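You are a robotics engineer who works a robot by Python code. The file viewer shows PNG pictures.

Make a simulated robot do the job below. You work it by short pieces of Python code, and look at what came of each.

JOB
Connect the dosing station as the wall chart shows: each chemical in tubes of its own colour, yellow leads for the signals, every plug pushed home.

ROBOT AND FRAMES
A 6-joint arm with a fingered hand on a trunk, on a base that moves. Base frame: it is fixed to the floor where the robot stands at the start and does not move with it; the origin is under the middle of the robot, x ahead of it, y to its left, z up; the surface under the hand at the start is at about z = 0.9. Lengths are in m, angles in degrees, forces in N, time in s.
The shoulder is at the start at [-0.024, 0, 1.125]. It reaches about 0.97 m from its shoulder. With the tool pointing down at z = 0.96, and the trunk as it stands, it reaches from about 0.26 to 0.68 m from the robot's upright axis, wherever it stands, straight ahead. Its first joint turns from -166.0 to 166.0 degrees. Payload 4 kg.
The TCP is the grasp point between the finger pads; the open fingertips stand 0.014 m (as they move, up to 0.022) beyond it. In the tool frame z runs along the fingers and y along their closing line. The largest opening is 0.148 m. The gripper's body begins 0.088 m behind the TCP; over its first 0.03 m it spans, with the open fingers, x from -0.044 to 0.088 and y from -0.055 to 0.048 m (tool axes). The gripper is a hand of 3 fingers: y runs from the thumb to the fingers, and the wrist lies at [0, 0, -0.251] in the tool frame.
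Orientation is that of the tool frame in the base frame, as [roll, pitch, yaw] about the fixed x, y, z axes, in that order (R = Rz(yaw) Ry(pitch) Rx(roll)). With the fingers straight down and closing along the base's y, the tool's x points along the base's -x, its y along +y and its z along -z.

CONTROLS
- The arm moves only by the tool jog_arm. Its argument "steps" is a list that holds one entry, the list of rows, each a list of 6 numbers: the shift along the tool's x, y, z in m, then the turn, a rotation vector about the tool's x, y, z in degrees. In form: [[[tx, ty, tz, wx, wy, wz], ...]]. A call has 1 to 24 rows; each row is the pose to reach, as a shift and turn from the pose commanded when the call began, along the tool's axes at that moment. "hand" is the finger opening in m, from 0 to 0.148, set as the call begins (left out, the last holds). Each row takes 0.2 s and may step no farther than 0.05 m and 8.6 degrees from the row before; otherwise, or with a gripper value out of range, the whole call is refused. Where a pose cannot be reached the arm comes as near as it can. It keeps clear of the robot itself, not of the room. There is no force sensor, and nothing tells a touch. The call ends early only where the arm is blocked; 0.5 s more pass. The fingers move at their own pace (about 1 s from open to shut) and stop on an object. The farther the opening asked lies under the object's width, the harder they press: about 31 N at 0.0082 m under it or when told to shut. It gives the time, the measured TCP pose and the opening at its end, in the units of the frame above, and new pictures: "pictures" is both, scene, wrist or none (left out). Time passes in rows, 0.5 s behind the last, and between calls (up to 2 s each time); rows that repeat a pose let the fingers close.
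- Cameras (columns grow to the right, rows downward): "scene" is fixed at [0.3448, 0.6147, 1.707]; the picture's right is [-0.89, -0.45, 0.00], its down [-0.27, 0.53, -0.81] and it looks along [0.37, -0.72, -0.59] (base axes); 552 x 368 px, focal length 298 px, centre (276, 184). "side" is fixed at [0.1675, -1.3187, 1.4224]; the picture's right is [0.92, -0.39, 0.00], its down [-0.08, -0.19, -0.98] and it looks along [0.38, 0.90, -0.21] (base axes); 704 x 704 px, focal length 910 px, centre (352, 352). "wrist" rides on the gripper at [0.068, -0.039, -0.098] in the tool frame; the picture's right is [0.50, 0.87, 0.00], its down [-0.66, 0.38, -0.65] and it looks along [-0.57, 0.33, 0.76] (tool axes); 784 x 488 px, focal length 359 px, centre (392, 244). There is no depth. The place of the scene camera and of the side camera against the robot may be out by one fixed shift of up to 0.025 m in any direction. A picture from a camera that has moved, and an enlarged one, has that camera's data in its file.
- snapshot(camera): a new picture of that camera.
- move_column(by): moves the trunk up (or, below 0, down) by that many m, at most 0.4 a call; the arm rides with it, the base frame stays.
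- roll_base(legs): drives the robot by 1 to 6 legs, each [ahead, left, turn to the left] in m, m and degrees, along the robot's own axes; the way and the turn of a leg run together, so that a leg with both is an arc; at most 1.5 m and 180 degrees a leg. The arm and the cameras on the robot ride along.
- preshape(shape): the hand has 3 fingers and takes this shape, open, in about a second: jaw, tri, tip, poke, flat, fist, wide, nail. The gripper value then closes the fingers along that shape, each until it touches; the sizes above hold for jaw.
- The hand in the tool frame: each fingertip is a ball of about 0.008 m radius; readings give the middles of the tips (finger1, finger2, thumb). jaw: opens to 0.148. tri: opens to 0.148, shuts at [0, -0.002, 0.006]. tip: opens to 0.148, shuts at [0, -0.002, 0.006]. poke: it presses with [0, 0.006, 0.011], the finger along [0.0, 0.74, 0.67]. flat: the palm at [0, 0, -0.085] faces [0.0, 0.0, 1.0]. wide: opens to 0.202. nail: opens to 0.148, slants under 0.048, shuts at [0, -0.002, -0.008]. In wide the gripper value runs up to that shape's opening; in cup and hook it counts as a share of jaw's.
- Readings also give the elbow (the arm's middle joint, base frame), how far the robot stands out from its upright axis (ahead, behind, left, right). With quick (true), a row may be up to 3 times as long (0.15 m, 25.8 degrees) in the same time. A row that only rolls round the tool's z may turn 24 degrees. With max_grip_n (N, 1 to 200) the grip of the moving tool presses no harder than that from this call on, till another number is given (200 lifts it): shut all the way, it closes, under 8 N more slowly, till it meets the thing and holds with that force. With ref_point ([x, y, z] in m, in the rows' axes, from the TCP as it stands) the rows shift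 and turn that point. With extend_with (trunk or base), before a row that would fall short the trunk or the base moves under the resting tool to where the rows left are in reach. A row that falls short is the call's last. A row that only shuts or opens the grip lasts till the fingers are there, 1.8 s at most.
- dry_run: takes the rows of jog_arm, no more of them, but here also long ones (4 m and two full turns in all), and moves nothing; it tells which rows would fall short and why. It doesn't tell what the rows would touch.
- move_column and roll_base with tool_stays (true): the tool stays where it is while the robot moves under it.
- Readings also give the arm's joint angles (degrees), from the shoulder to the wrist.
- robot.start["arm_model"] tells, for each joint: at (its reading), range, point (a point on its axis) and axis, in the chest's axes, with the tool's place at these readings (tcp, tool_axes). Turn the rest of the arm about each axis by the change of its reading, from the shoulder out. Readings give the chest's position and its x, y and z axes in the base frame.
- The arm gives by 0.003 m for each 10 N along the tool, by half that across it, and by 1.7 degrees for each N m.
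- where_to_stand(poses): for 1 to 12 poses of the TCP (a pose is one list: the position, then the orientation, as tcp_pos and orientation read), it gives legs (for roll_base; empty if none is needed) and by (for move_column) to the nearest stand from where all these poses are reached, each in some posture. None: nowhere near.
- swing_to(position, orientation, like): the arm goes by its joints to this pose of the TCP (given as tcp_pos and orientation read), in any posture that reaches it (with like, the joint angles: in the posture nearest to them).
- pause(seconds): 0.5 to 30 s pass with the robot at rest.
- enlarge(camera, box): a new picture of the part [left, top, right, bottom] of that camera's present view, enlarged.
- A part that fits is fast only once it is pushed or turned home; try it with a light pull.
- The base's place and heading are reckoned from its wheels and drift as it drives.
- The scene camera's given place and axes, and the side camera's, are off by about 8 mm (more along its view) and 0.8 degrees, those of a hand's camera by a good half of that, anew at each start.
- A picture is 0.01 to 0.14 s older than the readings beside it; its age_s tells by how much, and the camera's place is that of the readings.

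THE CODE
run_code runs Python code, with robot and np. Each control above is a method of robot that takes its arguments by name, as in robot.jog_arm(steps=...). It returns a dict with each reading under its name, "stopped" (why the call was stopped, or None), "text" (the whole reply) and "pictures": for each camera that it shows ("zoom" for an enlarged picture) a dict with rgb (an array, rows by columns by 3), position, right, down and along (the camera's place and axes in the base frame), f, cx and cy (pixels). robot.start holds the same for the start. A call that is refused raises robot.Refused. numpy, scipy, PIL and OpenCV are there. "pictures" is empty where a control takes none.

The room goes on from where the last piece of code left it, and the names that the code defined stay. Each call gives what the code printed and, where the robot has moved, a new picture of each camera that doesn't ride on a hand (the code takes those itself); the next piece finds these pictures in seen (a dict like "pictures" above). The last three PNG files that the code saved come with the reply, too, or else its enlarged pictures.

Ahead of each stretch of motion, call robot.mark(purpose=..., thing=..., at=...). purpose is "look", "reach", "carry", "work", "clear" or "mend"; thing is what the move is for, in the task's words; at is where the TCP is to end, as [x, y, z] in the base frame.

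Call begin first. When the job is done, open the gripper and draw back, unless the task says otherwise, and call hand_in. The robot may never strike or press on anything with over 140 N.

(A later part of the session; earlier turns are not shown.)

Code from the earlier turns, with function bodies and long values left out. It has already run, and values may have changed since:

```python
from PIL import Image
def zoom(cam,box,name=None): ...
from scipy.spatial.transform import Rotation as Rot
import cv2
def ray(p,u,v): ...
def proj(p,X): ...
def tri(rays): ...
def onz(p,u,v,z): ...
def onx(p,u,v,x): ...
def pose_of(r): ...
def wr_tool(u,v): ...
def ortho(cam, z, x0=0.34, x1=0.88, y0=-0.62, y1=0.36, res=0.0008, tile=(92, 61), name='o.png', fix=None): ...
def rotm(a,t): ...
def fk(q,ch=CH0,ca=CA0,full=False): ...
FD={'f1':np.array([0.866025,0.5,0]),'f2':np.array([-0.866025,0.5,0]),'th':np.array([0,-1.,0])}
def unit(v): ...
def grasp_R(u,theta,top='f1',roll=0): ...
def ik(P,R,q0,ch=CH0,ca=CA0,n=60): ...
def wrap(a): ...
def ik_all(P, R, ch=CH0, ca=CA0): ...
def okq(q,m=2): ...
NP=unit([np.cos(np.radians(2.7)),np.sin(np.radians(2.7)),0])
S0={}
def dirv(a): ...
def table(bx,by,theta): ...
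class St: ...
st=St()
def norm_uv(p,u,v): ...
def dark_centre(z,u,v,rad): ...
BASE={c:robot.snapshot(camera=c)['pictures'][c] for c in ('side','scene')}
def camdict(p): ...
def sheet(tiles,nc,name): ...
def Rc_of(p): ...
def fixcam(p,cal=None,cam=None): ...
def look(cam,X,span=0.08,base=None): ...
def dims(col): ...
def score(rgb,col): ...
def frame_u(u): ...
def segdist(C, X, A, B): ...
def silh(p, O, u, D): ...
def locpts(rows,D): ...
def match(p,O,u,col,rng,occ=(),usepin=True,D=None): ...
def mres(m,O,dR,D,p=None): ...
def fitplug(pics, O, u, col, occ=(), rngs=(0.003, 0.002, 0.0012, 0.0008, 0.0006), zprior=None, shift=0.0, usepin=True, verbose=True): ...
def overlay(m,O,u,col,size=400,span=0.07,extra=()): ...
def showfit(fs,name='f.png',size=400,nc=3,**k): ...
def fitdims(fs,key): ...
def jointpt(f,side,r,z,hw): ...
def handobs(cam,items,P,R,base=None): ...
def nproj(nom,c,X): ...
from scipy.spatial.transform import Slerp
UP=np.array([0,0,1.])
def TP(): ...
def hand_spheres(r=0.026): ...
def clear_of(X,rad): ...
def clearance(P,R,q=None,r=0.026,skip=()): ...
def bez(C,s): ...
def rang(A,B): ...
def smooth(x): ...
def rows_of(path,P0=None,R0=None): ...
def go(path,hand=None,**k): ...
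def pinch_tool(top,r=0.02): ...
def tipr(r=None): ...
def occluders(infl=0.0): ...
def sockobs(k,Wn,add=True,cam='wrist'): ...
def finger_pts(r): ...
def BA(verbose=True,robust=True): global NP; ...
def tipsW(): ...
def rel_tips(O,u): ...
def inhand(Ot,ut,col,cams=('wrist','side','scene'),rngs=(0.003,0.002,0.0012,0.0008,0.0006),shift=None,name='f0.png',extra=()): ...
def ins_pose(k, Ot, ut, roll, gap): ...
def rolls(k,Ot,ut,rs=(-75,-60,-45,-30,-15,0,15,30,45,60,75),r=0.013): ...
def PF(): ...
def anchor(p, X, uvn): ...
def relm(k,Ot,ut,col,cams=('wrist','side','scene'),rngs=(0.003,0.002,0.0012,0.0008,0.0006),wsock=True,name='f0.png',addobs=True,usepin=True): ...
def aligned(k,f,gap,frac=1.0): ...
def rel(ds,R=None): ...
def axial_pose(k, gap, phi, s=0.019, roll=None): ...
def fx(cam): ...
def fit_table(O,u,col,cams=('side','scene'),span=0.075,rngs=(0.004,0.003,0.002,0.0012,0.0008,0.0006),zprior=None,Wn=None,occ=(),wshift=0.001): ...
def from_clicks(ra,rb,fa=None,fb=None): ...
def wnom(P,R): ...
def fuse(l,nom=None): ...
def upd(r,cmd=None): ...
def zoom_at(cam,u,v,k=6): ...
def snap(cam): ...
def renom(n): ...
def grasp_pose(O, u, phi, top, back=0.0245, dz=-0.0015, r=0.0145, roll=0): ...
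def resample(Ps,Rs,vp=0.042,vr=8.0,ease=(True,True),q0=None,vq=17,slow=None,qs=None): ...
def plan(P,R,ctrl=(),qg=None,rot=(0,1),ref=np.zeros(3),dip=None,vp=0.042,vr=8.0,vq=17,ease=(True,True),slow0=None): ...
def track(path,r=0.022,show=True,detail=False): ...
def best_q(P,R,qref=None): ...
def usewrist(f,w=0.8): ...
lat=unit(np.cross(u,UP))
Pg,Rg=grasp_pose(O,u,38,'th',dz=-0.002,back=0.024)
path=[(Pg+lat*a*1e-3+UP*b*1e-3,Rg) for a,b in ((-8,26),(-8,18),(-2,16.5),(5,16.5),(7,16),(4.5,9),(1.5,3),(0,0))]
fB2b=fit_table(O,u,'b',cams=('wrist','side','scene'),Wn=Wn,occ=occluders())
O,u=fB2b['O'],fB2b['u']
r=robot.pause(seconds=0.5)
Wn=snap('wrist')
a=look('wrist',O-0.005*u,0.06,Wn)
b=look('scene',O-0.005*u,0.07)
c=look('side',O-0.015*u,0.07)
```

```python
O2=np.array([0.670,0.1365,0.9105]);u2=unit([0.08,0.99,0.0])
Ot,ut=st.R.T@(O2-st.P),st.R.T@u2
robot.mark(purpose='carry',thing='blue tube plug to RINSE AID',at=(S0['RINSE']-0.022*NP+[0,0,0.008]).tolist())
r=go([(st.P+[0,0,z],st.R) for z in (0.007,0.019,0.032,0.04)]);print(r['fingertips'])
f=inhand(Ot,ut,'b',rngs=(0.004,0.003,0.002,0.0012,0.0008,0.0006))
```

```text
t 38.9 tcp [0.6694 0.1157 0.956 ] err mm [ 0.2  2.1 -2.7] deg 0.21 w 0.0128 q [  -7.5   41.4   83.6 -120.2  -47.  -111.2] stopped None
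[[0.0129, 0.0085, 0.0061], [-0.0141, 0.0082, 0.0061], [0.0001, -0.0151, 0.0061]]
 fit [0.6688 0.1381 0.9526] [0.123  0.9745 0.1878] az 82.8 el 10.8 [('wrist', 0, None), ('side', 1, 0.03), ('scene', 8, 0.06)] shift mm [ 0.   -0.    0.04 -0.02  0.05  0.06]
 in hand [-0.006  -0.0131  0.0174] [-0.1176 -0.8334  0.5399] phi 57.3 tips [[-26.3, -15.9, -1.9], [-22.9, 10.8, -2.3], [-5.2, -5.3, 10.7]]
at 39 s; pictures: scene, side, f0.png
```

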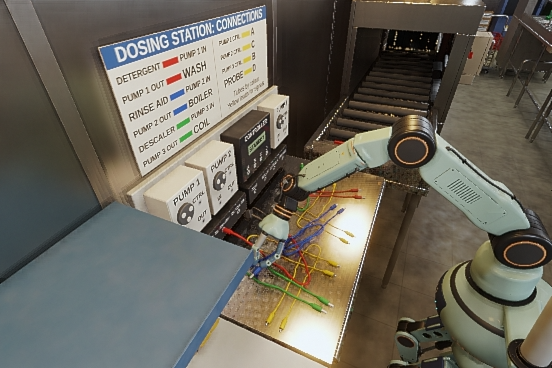

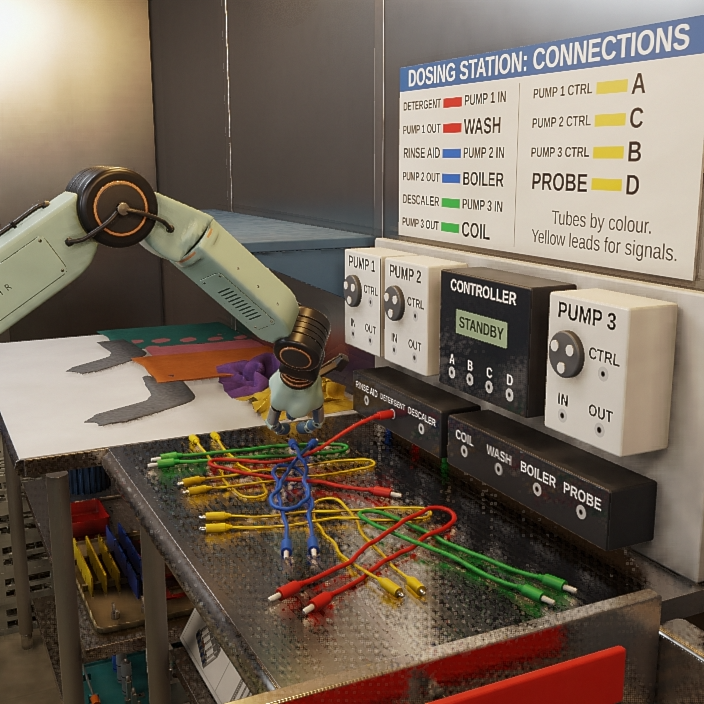

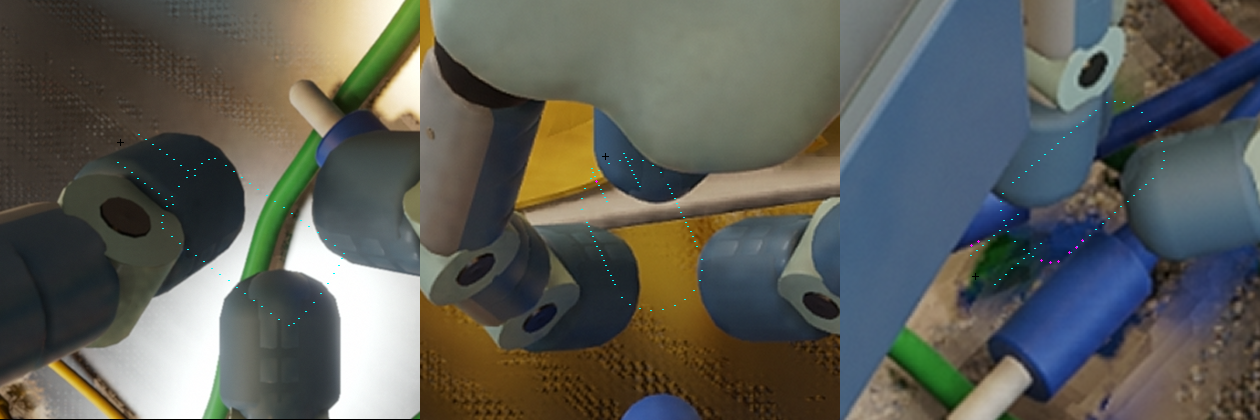

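```python
Wn=snap('wrist');Image.fromarray(Wn['rgb']).save('w0.png')
a=look('side',O-0.015*u,0.12);Image.fromarray(a['rgb']).save('z1.png')
fB2b=fit_table(np.array([0.672,0.137,0.910]),unit([0.2,0.97,-0.12]),'b',cams=('wrist','side','scene'),Wn=Wn,occ=occluders())
fB2a=fit_table(np.array([0.711,0.123,0.910]),unit([0.55,0.83,-0.1]),'b',cams=('wrist','side'),Wn=Wn,occ=occluders(),rngs=(0.006,0.004,0.003,0.002,0.0012,0.0008,0.0006))
showfit([fB2b,fB2a],'f0.png',nc=3);print(rel_tips(fB2b['O'],fB2b['u']))
```

```text
fit [0.6745 0.1384 0.9101] [ 0.2095  0.9733 -0.0944] az 77.9 el -5.4 [('wrist', 21, 0.04), ('side', 37, 0.04), ('scene', 45, 0.09)] shift mm [-0.42  0.62  0.04  0.04 -0.1   0.04]
 fit [0.7112 0.1264 0.9096] [ 0.585   0.8096 -0.0483] az 54.2 el -2.8 [('wrist', 30, 0.1), ('side', 30, 0.04)] shift mm [-0.85  0.68  0.11  0.02]
[[-28.8, -12.6, 33.0], [-27.7, 14.4, 33.4], [-13.0, -0.4, 51.0]]
at 39 s; pictures: w0.png, z1.png, f0.png
```

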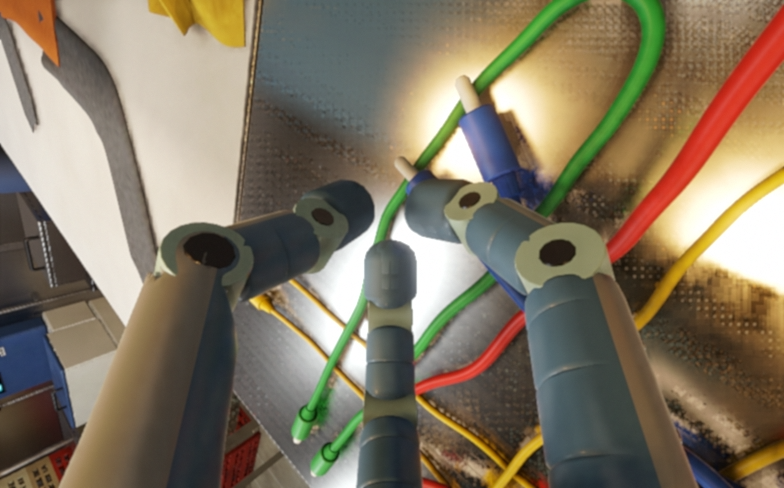

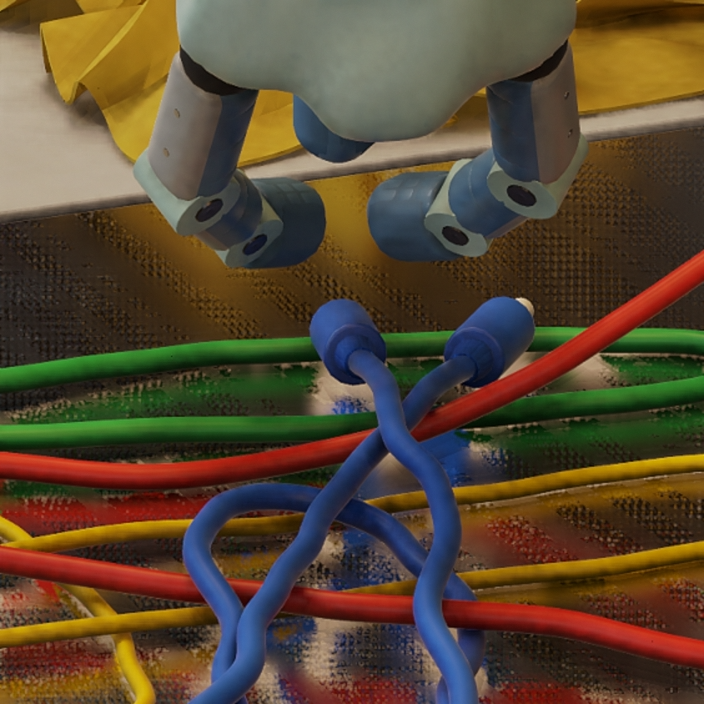

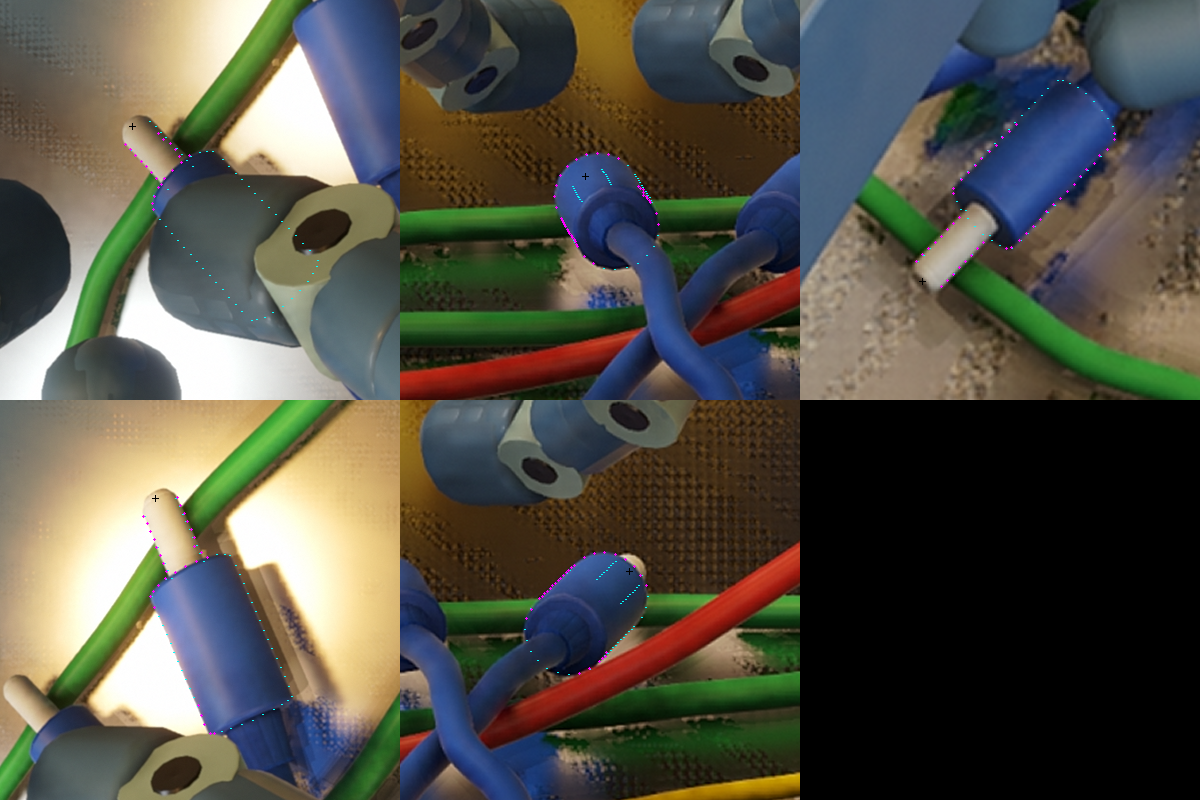

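```python
usewrist(fB2b)
O,u=fB2b['O'],fB2b['u'];lat=unit(np.cross(u,UP))
Pg,Rg=grasp_pose(O,u,41,'th',dz=-0.001,back=0.0195,roll=-8)
robot.mark(purpose='mend',thing='blue tube plug for RINSE AID',at=Pg.tolist())
sl=Slerp([0,1],Rot.from_matrix([st.R,Rg]))
path=[(Pg+lat*a*1e-3+UP*b*1e-3,sl(c).as_matrix()) for a,b,c in ((-2,28,0.6),(-3.5,17,1),(-3,11,1),(2.5,10.5,1),(5.5,10,1),(2.5,4,1),(0,0,1))]
r=go(path,hand=0.028);print(r['fingertips'],rel_tips(O,u))
Wn=snap('wrist');Image.fromarray(look('side',O-0.015*u,0.1)['rgb']).save('z1.png')
fB2b=fit_table(O,u,'b',cams=('wrist','side','scene'),Wn=Wn,occ=occluders());showfit([fB2b],'f0.png');print(rel_tips(fB2b['O'],fB2b['u']))
```

```text
t 40.8 tcp [0.67   0.1195 0.9229] err mm [ 0.3 -2.3  3.8] deg 0.48 w 0.0266 q [  -8.5   43.1   87.5 -111.8  -40.1 -128. ] stopped None
[[0.0196, 0.005, 0.0051], [-0.018, 0.0096, 0.0057], [-0.0004, -0.0222, 0.0064]] [[-20.0, -20.0, 6.7], [-22.6, 16.6, -2.6], [-1.2, 2.7, 23.3]]
 fit [0.6758 0.1381 0.91  ] [ 0.2085  0.9758 -0.0665] az 77.9 el -3.8 [('wrist', 37, 0.08), ('side', 23, 0.06), ('scene', 29, 0.06)] shift mm [-0.44  0.36  0.07 -0.01  0.01  0.02]
[[-19.8, -18.7, 7.4], [-22.6, 18.0, -1.9], [-0.5, 4.0, 23.4]]
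at 41 s; pictures: scene, side, z1.png, f0.png
```

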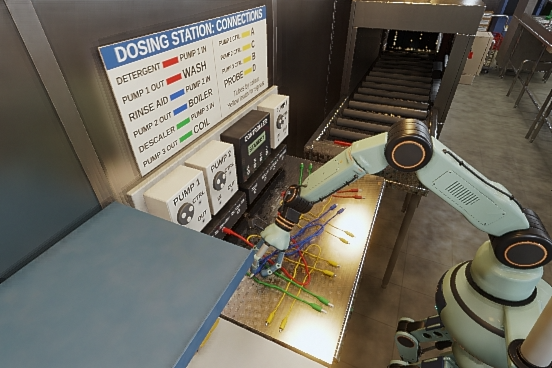

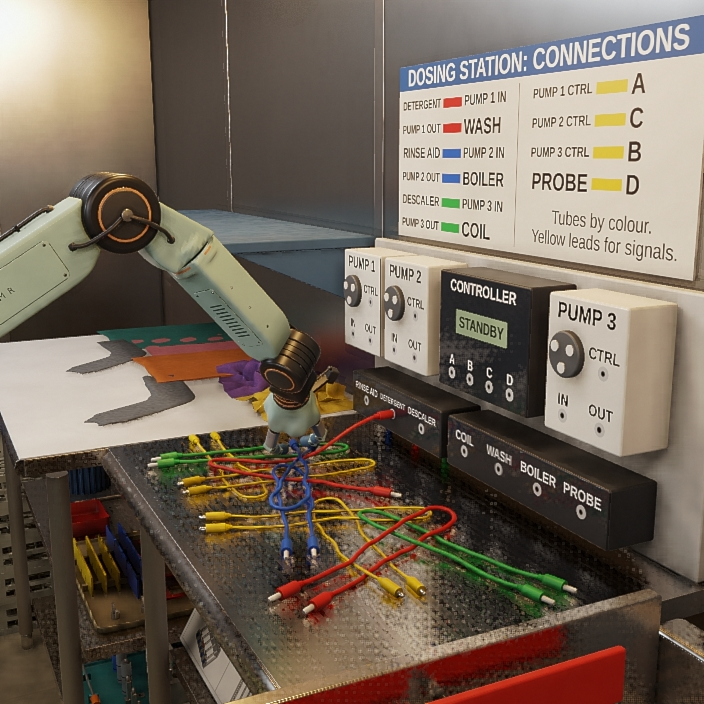

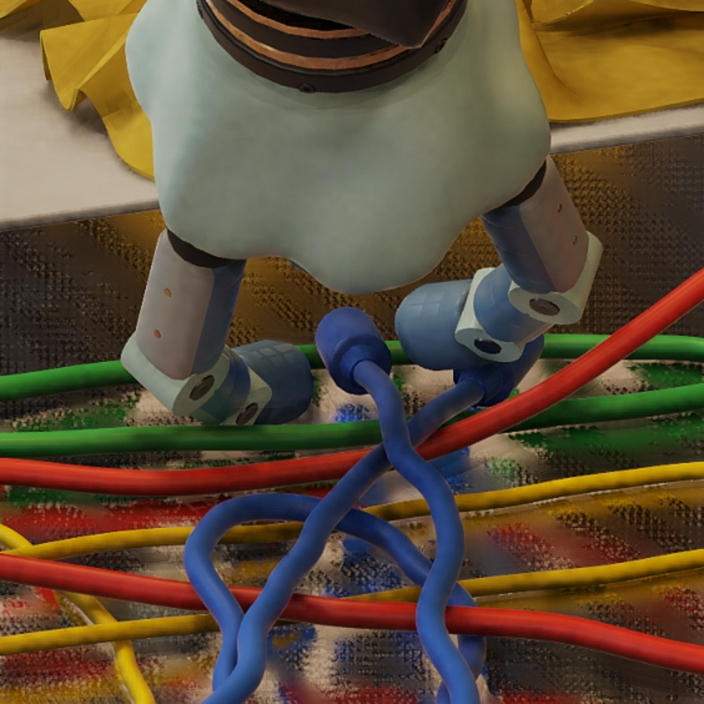

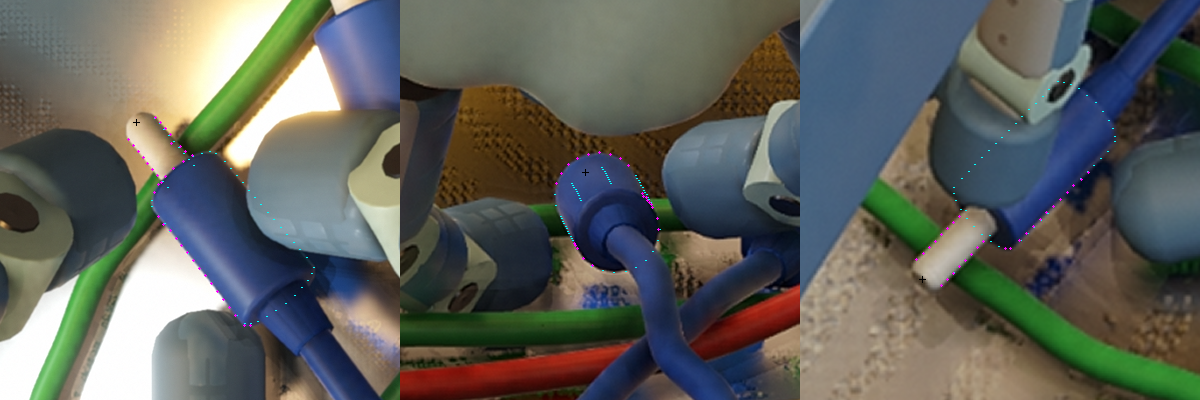

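```python
O,u=fB2b['O'],fB2b['u']
path=[(st.P+lat*a*1e-3+UP*b*1e-3-u*d*1e-3,rotm(UP,np.radians(c))@rotm(u,np.radians(c*0.6))@st.R) for a,b,c,d in ((-0.5,5,0,0),(-6,5.5,2,0),(-13,5,5,0.5),(-12.5,2,6,1),(-11,0,6,1))]
r=go(path);print(r['fingertips'])
O2=O-0.010*lat;u2=rotm(UP,np.radians(6))@u
Wn=snap('wrist');Image.fromarray(look('side',O2-0.015*u,0.1)['rgb']).save('z1.png')
fB2b=fit_table(O2,u2,'b',cams=('wrist','side','scene'),Wn=Wn,occ=occluders());showfit([fB2b],'f0.png');print(rel_tips(fB2b['O'],fB2b['u']))
```

```text
t 42.3 tcp [0.6589 0.1193 0.9222] err mm [-0.1 -1.5 -0.7] deg 0.53 w 0.0267 q [  -7.8   44.6   83.7 -119.   -46.8 -123.5] stopped None
[[0.0187, 0.0121, 0.0063], [-0.0189, 0.0108, 0.0051], [-0.0004, -0.0222, 0.0064]]
 fit [0.6641 0.1405 0.91  ] [ 0.105   0.992  -0.0695] az 84.0 el -4.0 [('wrist', 22, 0.03), ('side', 29, 0.08), ('scene', 38, 0.05)] shift mm [-0.78  0.32  0.08  0.03  0.02  0.05]
[[-26.0, -16.9, -0.7], [-26.0, 20.7, -2.3], [-2.7, 4.3, 22.6]]
at 43 s; pictures: scene, side, z1.png, f0.png
```

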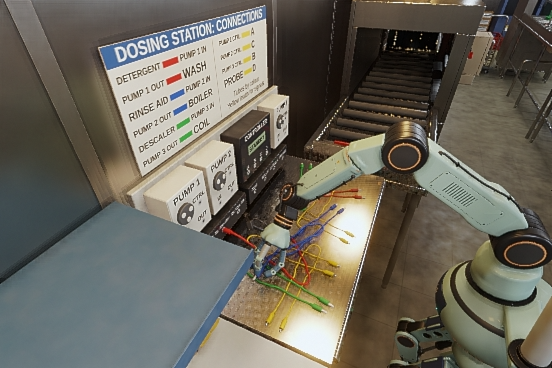

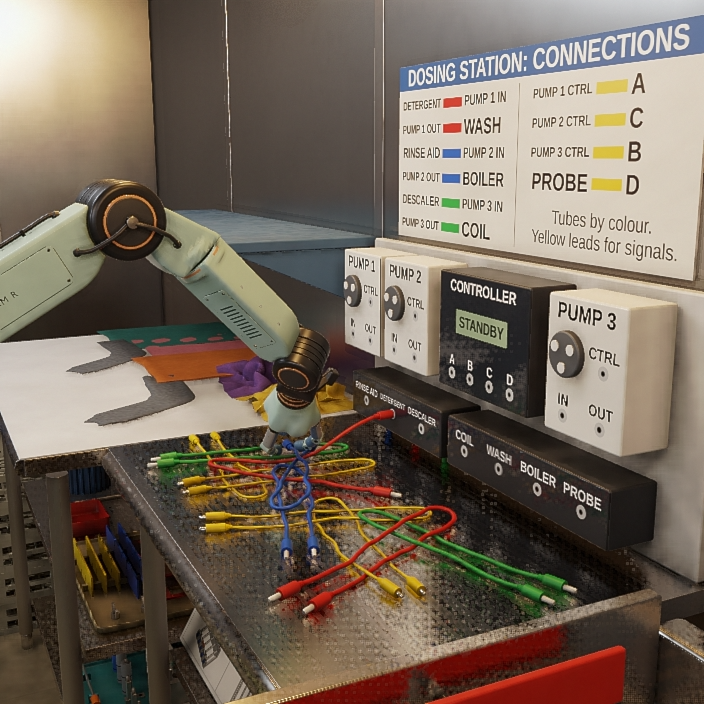

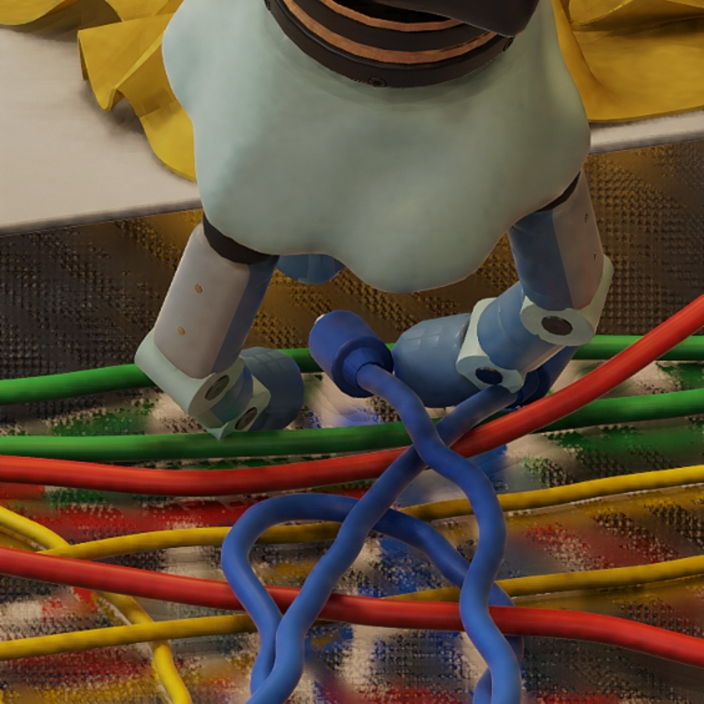

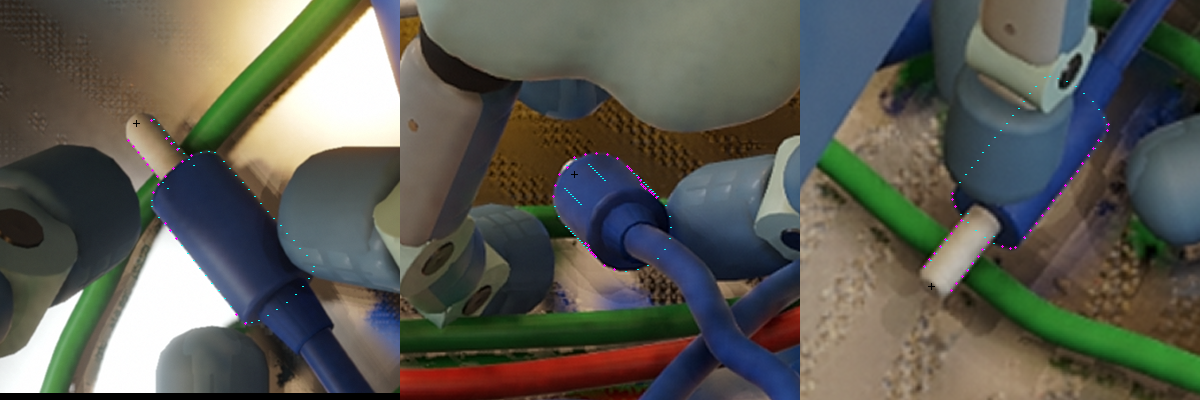

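```python
O,u=fB2b['O'],fB2b['u'];lat=unit(np.cross(u,UP))
r=go([(st.P+0.0035*u+0.0005*lat-0.001*UP,st.R)]);print(rel_tips(O,u))
def close(F=12,hand=0.0):
    r=robot.jog_arm(steps=[[[0,0,0,0,0,0]]],hand=hand,max_grip_n=F);upd(r);print(' closed t',r['time'],'w',r['width'],r['fingertips']);return r
close(12);print(rel_tips(O,u))
Ot,ut=st.R.T@(O-st.P),st.R.T@u
f=inhand(Ot,ut,'b',rngs=(0.004,0.003,0.002,0.0012,0.0008,0.0006))
Image.fromarray(look('side',O-0.015*u,0.08)['rgb']).save('z1.png')
```

```text
t 43.9 tcp [0.66   0.1232 0.9218] err mm [0.2 0.4 0.8] deg 0.21 w 0.0268 q [  -8.1   45.    83.1 -119.2  -46.8 -122.9] stopped None
[[-21.4, -15.8, 1.2], [-20.6, 20.1, -2.9], [1.3, 3.7, 22.5]]
 closed t 45.5 w 0.0078 [[0.0111, 0.0027, 0.0057], [-0.0114, 0.0029, 0.0046], [0.0002, -0.0067, 0.004]]
[[-15.5, -9.6, 3.8], [-16.5, 12.9, 2.6], [-10.4, 2.0, 11.0]]
 fit [0.6624 0.1393 0.9083] [0.1209 0.9926 0.0115] az 83.1 el 0.7 [('wrist', 15, 0.16), ('side', 8, 0.01), ('scene', 28, 0.07)] shift mm [-0.    0.    0.08 -0.1  -0.01 -0.11]
 in hand [-0.0004 -0.0034  0.0194] [ 0.0226 -0.7305  0.6825] phi 47.0 tips [[-13.5, -11.3, 6.7], [-14.9, 11.2, 5.6], [-8.1, 0.3, 13.5]]
at 46 s; pictures: scene, side, f0.png, z1.png
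```

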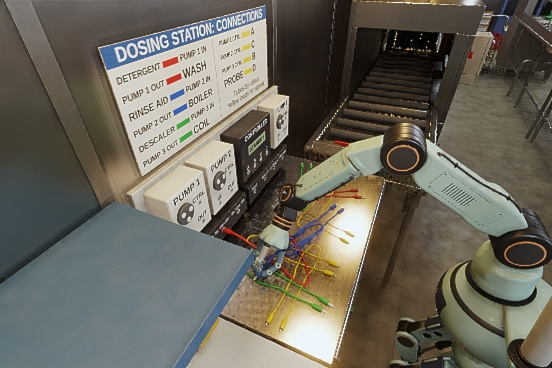

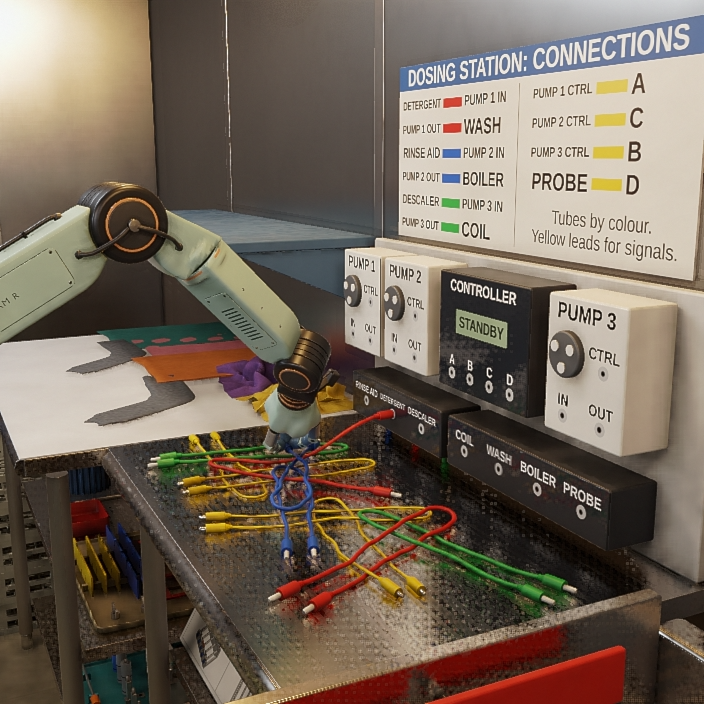

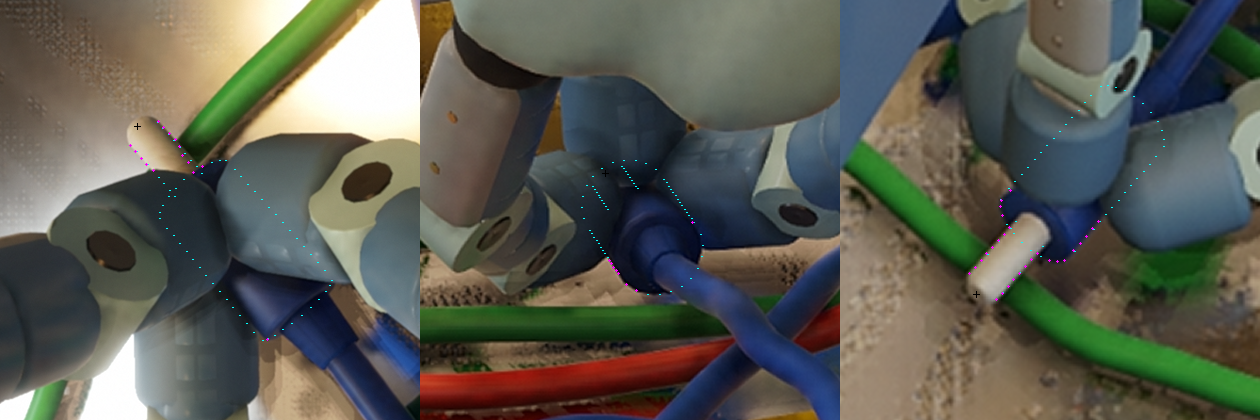

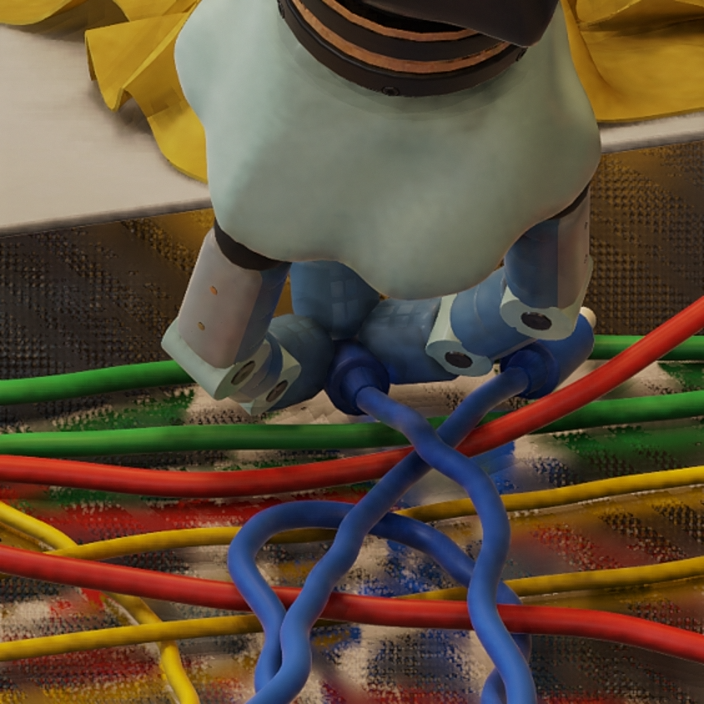

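```python
O,u=f['O'],unit([f['u'][0],f['u'][1],0]);lat=unit(np.cross(u,UP));O=np.array([O[0],O[1],0.908])
piv=O-0.095*u;Ry=rotm(UP,np.radians(15));O2=piv+Ry@(O-piv);u2=rotm(UP,np.radians(13))@u;lat2=unit(np.cross(u2,UP))
Pg,Rg=grasp_pose(O2,u2,42,'th',dz=0.0,back=0.0215)
P1,R1=grasp_pose(O,u,44,'th',dz=0.008,back=0.0205,roll=-4)
print(st.P,P1,Pg)
sl=Slerp([0,1],Rot.from_matrix([R1,Rg]));Pover=Pg-0.004*lat2+0.0065*UP
path=[(st.P+0.002*UP,st.R),(P1,R1)]+[(P1+(Pover-P1)*s,sl(s).as_matrix()) for s in (0.3,0.7,1.0)]+[(Pg-0.001*lat2+0.003*UP,Rg),(Pg+0.001*UP,Rg)]
r=go(path,hand=0.028);print(r['fingertips'])
Wn=snap('wrist');Image.fromarray(look('side',O2-0.015*u,0.1)['rgb']).save('z1.png')
fB2b=fit_table(O2,u2,'b',cams=('wrist','side','scene'),Wn=Wn,occ=occluders());showfit([fB2b],'f0.png');print(rel_tips(fB2b['O'],fB2b['u']),tipsW())
```

```text
[0.6603 0.1236 0.9199] [0.6596 0.1208 0.9243] [0.6397 0.1191 0.9164]
 t 47.4 tcp [0.6385 0.12   0.9201] err mm [-1.3  0.8  2.7] deg 0.25 w 0.0275 q [  -6.    50.4   74.3 -124.7  -62.9 -123.5] stopped None
[[0.0198, 0.0088, 0.0057], [-0.0191, 0.0091, 0.0064], [-0.0004, -0.0211, 0.0056]]
 fit [0.6415 0.1406 0.91  ] [-0.0318  0.9973 -0.066 ] az 91.8 el -3.8 [('wrist', 20, 0.07), ('side', 15, 0.12), ('scene', 31, 0.08)] shift mm [ 0.18 -0.31  0.   -0.01  0.1   0.02]
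[[-20.7, -16.1, -1.7], [-23.2, 22.7, -2.4], [-3.8, 5.4, 21.8]] [[0.6583 0.1204 0.9097]
 [0.6196 0.1166 0.9091]
 [0.6362 0.1381 0.932 ]]
at 48 s; pictures: scene, side, z1.png, f0.png
```

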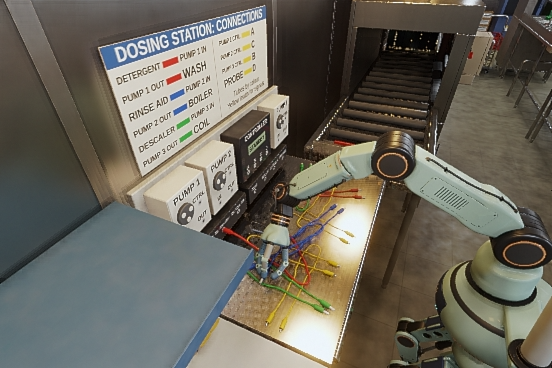

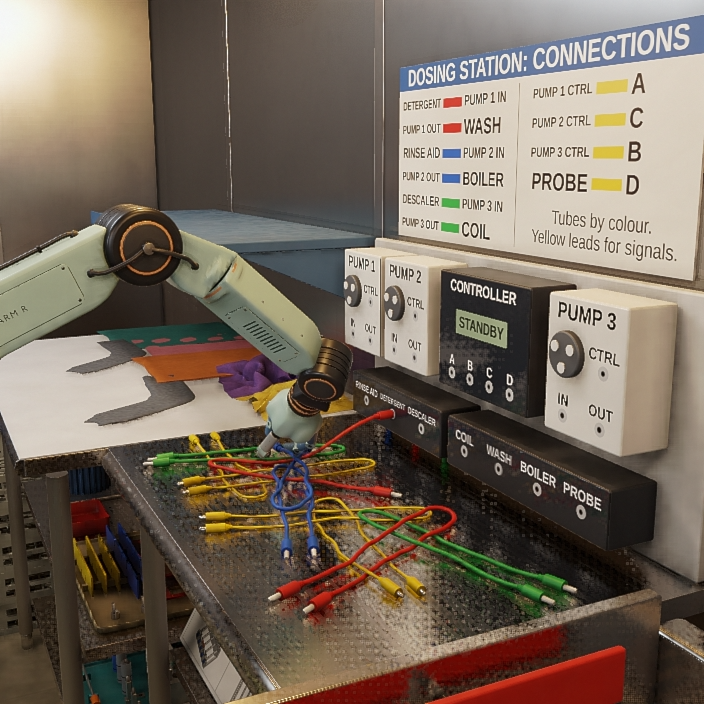

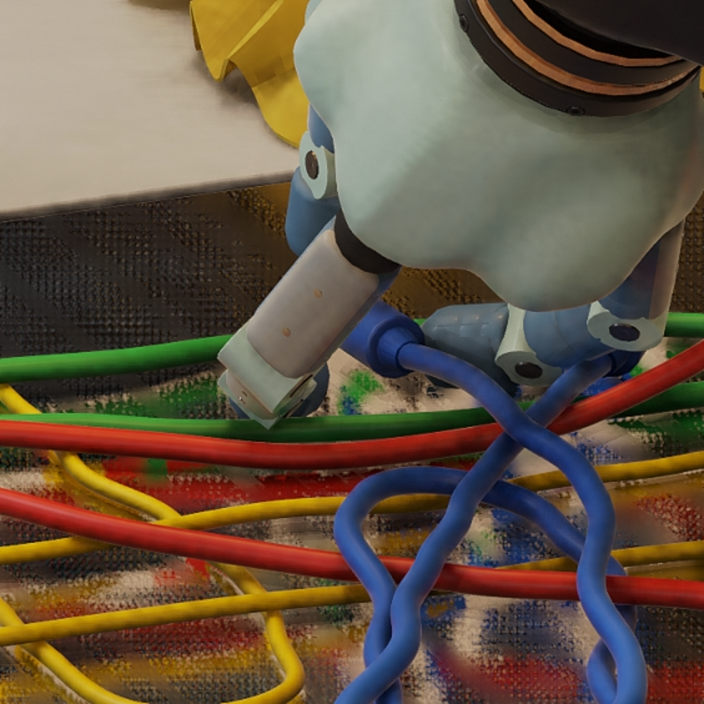

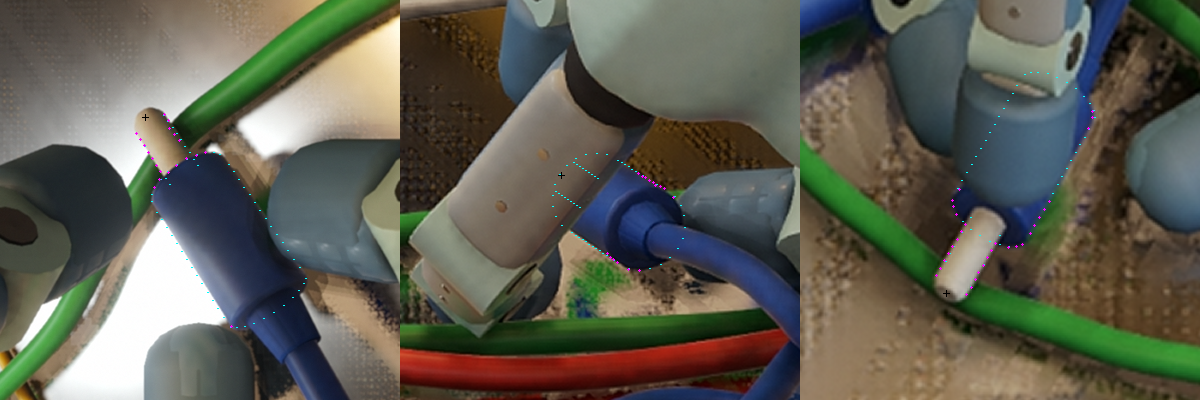

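```python
O,u=fB2b['O'],fB2b['u'];lat=unit(np.cross(u,UP))
e=st.P+0.0025*lat-0.0032*UP-0.001*unit([u[0],u[1],0])
r=go([(st.P+(e-st.P)*0.7,st.R)]+[(e,st.R)]*4,hand=0.0,max_grip_n=12);print(r['fingertips'],rel_tips(O,u))
Ot,ut=st.R.T@(O-0.0015*UP-st.P),st.R.T@unit([u[0],u[1],0])
f=inhand(Ot,ut,'b',rngs=(0.004,0.003,0.002,0.0012,0.0008,0.0006))
```

```text
t 49.4 tcp [0.642  0.1193 0.916 ] err mm [ 1.   0.2 -0.9] deg 0.16 w 0.0123 q [  -5.8   51.3   73.3 -124.7  -63.2 -123.5] stopped None
[[0.0125, 0.004, 0.0046], [-0.013, 0.0033, 0.005], [-0.0003, -0.0097, 0.0033]] [[-19.6, -12.2, -1.4], [-20.8, 13.2, -1.1], [-13.1, 1.1, 10.2]]
 fit [0.6396 0.1392 0.9088] [-0.034   0.9986  0.041 ] az 91.9 el 2.4 [('wrist', 11, 0.16), ('side', 2, 0.02), ('scene', 31, 0.08)] shift mm [ 0.   -0.   -0.03 -0.01  0.06 -0.01]
 in hand [-0.0003 -0.0081  0.0197] [ 0.0722 -0.6973  0.7131] phi 44.5 tips [[-18.3, -14.1, 1.8], [-19.3, 11.3, 2.2], [-10.6, -0.8, 12.6]]
at 49 s; pictures: scene, side, f0.png
```

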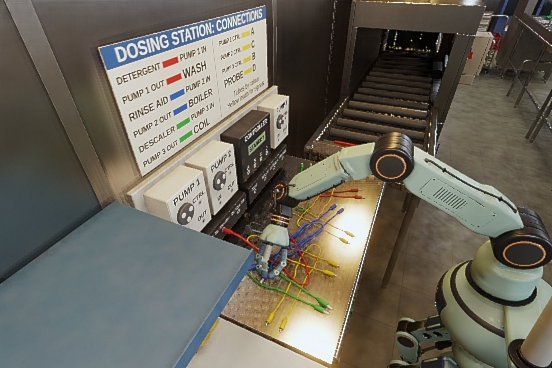

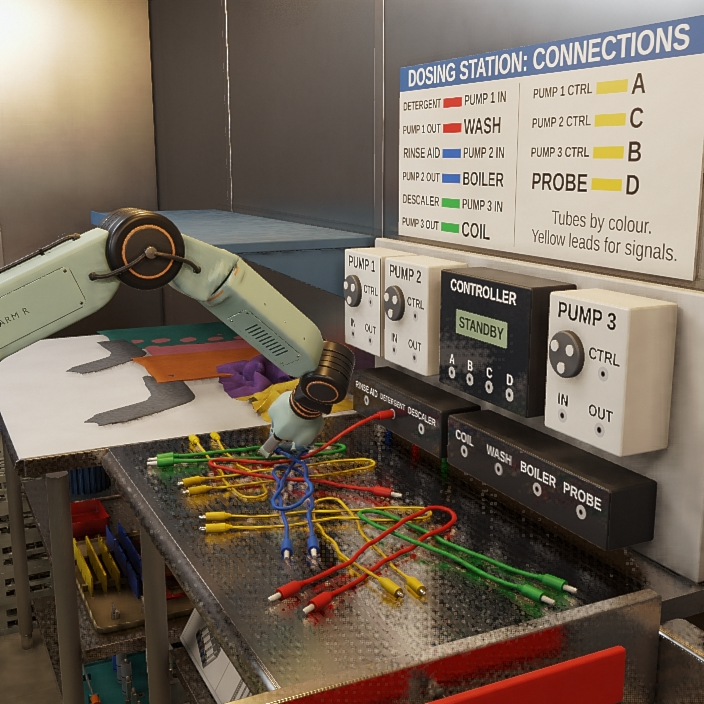

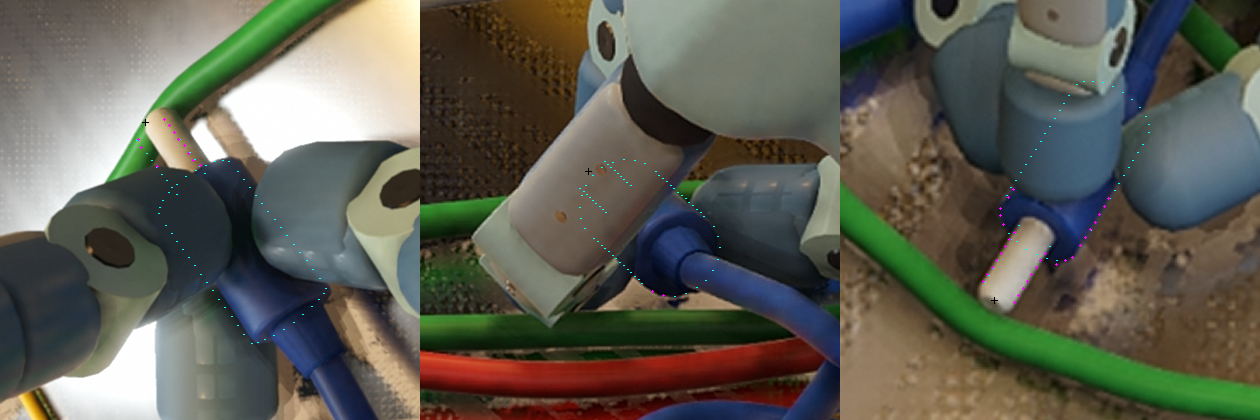

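```python
def coarse(pics,O,u,col,occ=(),sp=0.003,sa=0.12,seed=0,usepin=True):
    D=dims(col);rg=np.random.default_rng(seed);O=np.array(O,float);u=unit(u);O0,u0=O.copy(),u.copy()
    for p in pics:
        if 'cs' not in p:
            mm=((O-p['position'])@p['along'])/p['f'];im=cv2.GaussianBlur(p['rgb'].astype(np.float32),(0,0),max(1,0.0003/mm));p['cs']=np.dstack([im,score(im,col)]).astype(np.float32)
    for s,a,off,N in ((sp,sa,0.0014,2500),(sp*0.5,sa*0.6,0.001,1500),(sp*0.25,sa*0.35,0.0007,1000),(sp*0.12,sa*0.18,0.0005,600)):
        F=frame_u(u);dO=rg.normal(size=(N,3))*s;dw=(rg.normal(size=(N,2))*a)@F[:,1:].T;dO[0]=0;dw[0]=0;Rm=Rot.from_rotvec(dw).as_matrix();tot=np.zeros(N);piv=O-0.008*u
        for p in pics:
            rows,Fp=silh(p,O,u,D);L=locpts(rows,D);X=O+L@Fp.T;part=rows[:,0].astype(int);ang=rows[:,2];C=p['position']
            rad=np.stack([0*ang,np.cos(ang),np.sin(ang)],1)@Fp.T;tan=np.where(((part==0)|(part==3))[:,None],u[None],np.cross(u,rad))
            x=proj(p,X);t2=proj(p,X+1e-4*tan)-x;n2=np.stack([t2[:,1],-t2[:,0]],1);n2/=np.linalg.norm(n2,axis=1)[:,None]+1e-12
            ctr=np.where((part==3)[:,None],proj(p,O+L[:,:1]*u),proj(p,O-u*D['Lb']/2)[None]);n2*=np.sign(((x-ctr)*n2).sum(1))[:,None]
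            keep=np.ones(len(X),bool)
            for A,B,r in occ: keep&=segdist(C,X,A,B)>r-0.002
            keep&=~((part==3)&(segdist(C,X,O-u*0.005,O-u*(D['Lb']-0.005))<D['Rb']+0.0003))
            if not usepin: keep&=part!=3
            if not keep.any(): continue
            X,n2,part=X[keep],n2[keep],part[keep];mm=((O-C)@p['along'])/p['f']
            XX=np.einsum('nij,kj->nki',Rm,X-piv)+piv+dO[:,None];xx=proj(p,XX)-0.5;sm=lambda q:cv2.remap(p['cs'],q[...,0].astype(np.float32),q[...,1].astype(np.float32),cv2.INTER_LINEAR,borderMode=cv2.BORDER_REPLICATE)
            i_,o_=sm(xx-n2*off/mm),sm(xx+n2*off/mm);i2=sm(xx-n2*D['Rp']/mm)
            sb=np.clip((i_[...,3]-o_[...,3])/0.15,0,1)*np.clip((i_[...,3]-0.12)/0.1,0,1)-0.5*np.clip((o_[...,3]-0.2)/0.1,0,1)*(part!=2)
            dio=np.linalg.norm(i_[...,:3]-o_[...,:3],axis=-1);dii=np.linalg.norm(i_[...,:3]-i2[...,:3],axis=-1)
            spn=np.clip((dio-(0.5 if col!='y' else 0.1)*dii)/40,0,1)*(i_[...,3]<0.22)*(np.clip((i2[...,:3].mean(-1)-80)/40,0,1) if col!='y' else 0.6)
            tot+=np.where(part==3,spn,sb).sum(1)
        On=piv+dO+Rm@(O-piv);un=Rm@u
        tot-=0.5*((On-O0)**2).sum(1)/(1.5*sp)**2+0.5*((un-u0)**2).sum(1)/(1.5*sa)**2
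        idx=np.argsort(-tot)[:4];w=np.exp((tot[idx]-tot[idx[0]])/1.0);w/=w.sum();O=w@On[idx];u=unit(w@un[idx])
    return O,u,float(tot[idx[0]])
def fit2(pics,O,u,col,occ=(),shift=0.0003,sp=0.003,sa=0.12,usepin=True,zprior=None):
    c=max([coarse(pics,O,u,col,occ,sp,sa,s,usepin) for s in range(3)],key=lambda c:c[2])
    f=fitplug(pics,c[0],c[1],col,occ=occ,rngs=(0.0013,0.001,0.0008,0.0006),shift=shift,usepin=usepin,zprior=zprior);f['score']=c[2];return f
def occluders(infl=0.0):
    T=np.array(st.r['fingertips']);out=[]
    for i,f in enumerate(('f1','f2','th')):
        fp=finger_pts(float(T[i]@FD[f]));X=[st.P+st.R@(FD[f]*a+[0,0,z]) for a,z in fp[:3]]+[st.P+st.R@T[i]];d=unit(X[3]-X[2])
        out+=[(X[0],X[1],0.011+infl),(X[1],X[2],0.0105+infl),(X[2]+0.3*(X[3]-X[2]),X[3]-0.003*d,0.0103+infl)]
    out+=[(st.P-0.115*st.R[:,2],st.P-0.12*st.R[:,2],0.04),(st.P-0.14*st.R[:,2],st.P-0.25*st.R[:,2],0.036)]
    return out
def shelf_hides(X):
    C=fixcam(BASE['scene'],cam='scene')['position'];Y=C+(X-C)*(1.252-C[2])/(X[2]-C[2]);return Y@TP()>0.272 and Y@NP>0.565
def inhand(Ot,ut,col,cams=('wrist','side','scene'),name='f0.png',extra=(),sp=0.002,sa=0.12):
    O=st.P+st.R@Ot;u=st.R@ut;Wn=snap('wrist');st.Wn=Wn
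    cams=[c for c in cams if not(c=='scene' and shelf_hides(O))]
    pics=[look(c,O-0.004*u,0.075,Wn if c=='wrist' else None) for c in cams]
    f=fit2(pics,O,u,col,occluders(),[{'wrist':0.0003,'side':0.0007,'scene':0.0008}[c] for c in cams],sp,sa)
    f['Ot']=st.R.T@(f['O']-st.P);f['ut']=st.R.T@f['u'];print(' in hand',f['Ot'],f['ut'],'phi %.1f'%np.degrees(np.arccos(f['ut'][2])),'tips',rel_tips(f['O'],f['u']),'score %.0f'%f['score'])
    showfit([f],name,nc=len(cams),size=420,extra=extra);return f
f=inhand(Ot,ut,'b',name='f1.png')
Ot,ut=f['Ot'],f['ut']
robot.mark(purpose='carry',thing='blue tube plug to RINSE AID',at=(S0['RINSE']-0.022*NP+[0,0,0.008]).tolist())
r=go([(st.P+[0,0,z],st.R) for z in (0.007,0.019,0.033,0.042)]);print(r['fingertips'])
f=inhand(Ot,ut,'b')
```

```text
fit [0.6403 0.1384 0.907 ] [-0.0257  0.9996  0.0115] az 91.5 el 0.7 [('wrist', 12, 0.13), ('side', 9, 0.43), ('scene', 32, 0.08)] shift mm [-0.02  0.02  0.2  -0.   -0.04  0.1 ]
 in hand [ 0.0004 -0.0062  0.0203] [ 0.0806 -0.6755  0.733 ] phi 42.9 tips [[-17.4, -13.6, 3.1], [-18.7, 11.9, 3.4], [-10.1, -0.2, 14.1]] score 50
 t 50.7 tcp [0.6424 0.119  0.9546] err mm [ 0.4 -0.3 -3.4] deg 0.1 w 0.0094 q [  -5.9   47.4   73.8 -126.   -65.1 -120.3] stopped None
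[[0.0112, 0.0026, 0.0048], [-0.012, 0.0009, 0.0049], [0.0003, -0.0044, 0.0019]]
 fit [0.64   0.14   0.9435] [-0.0278  0.9968  0.0744] az 91.6 el 4.3 [('wrist', 16, 0.03), ('side', 8, 0.14), ('scene', 35, 0.07)] shift mm [-0.09  0.07  0.26  0.31 -0.51  0.04]
 in hand [-0.0001 -0.0059  0.0231] [ 0.0775 -0.7208  0.6888] phi 46.5 tips [[-17.9, -12.8, 7.2], [-18.4, 10.4, 8.6], [-15.7, -1.8, 14.3]] score 54
at 51 s; pictures: scene, side, f1.png, f0.png
```

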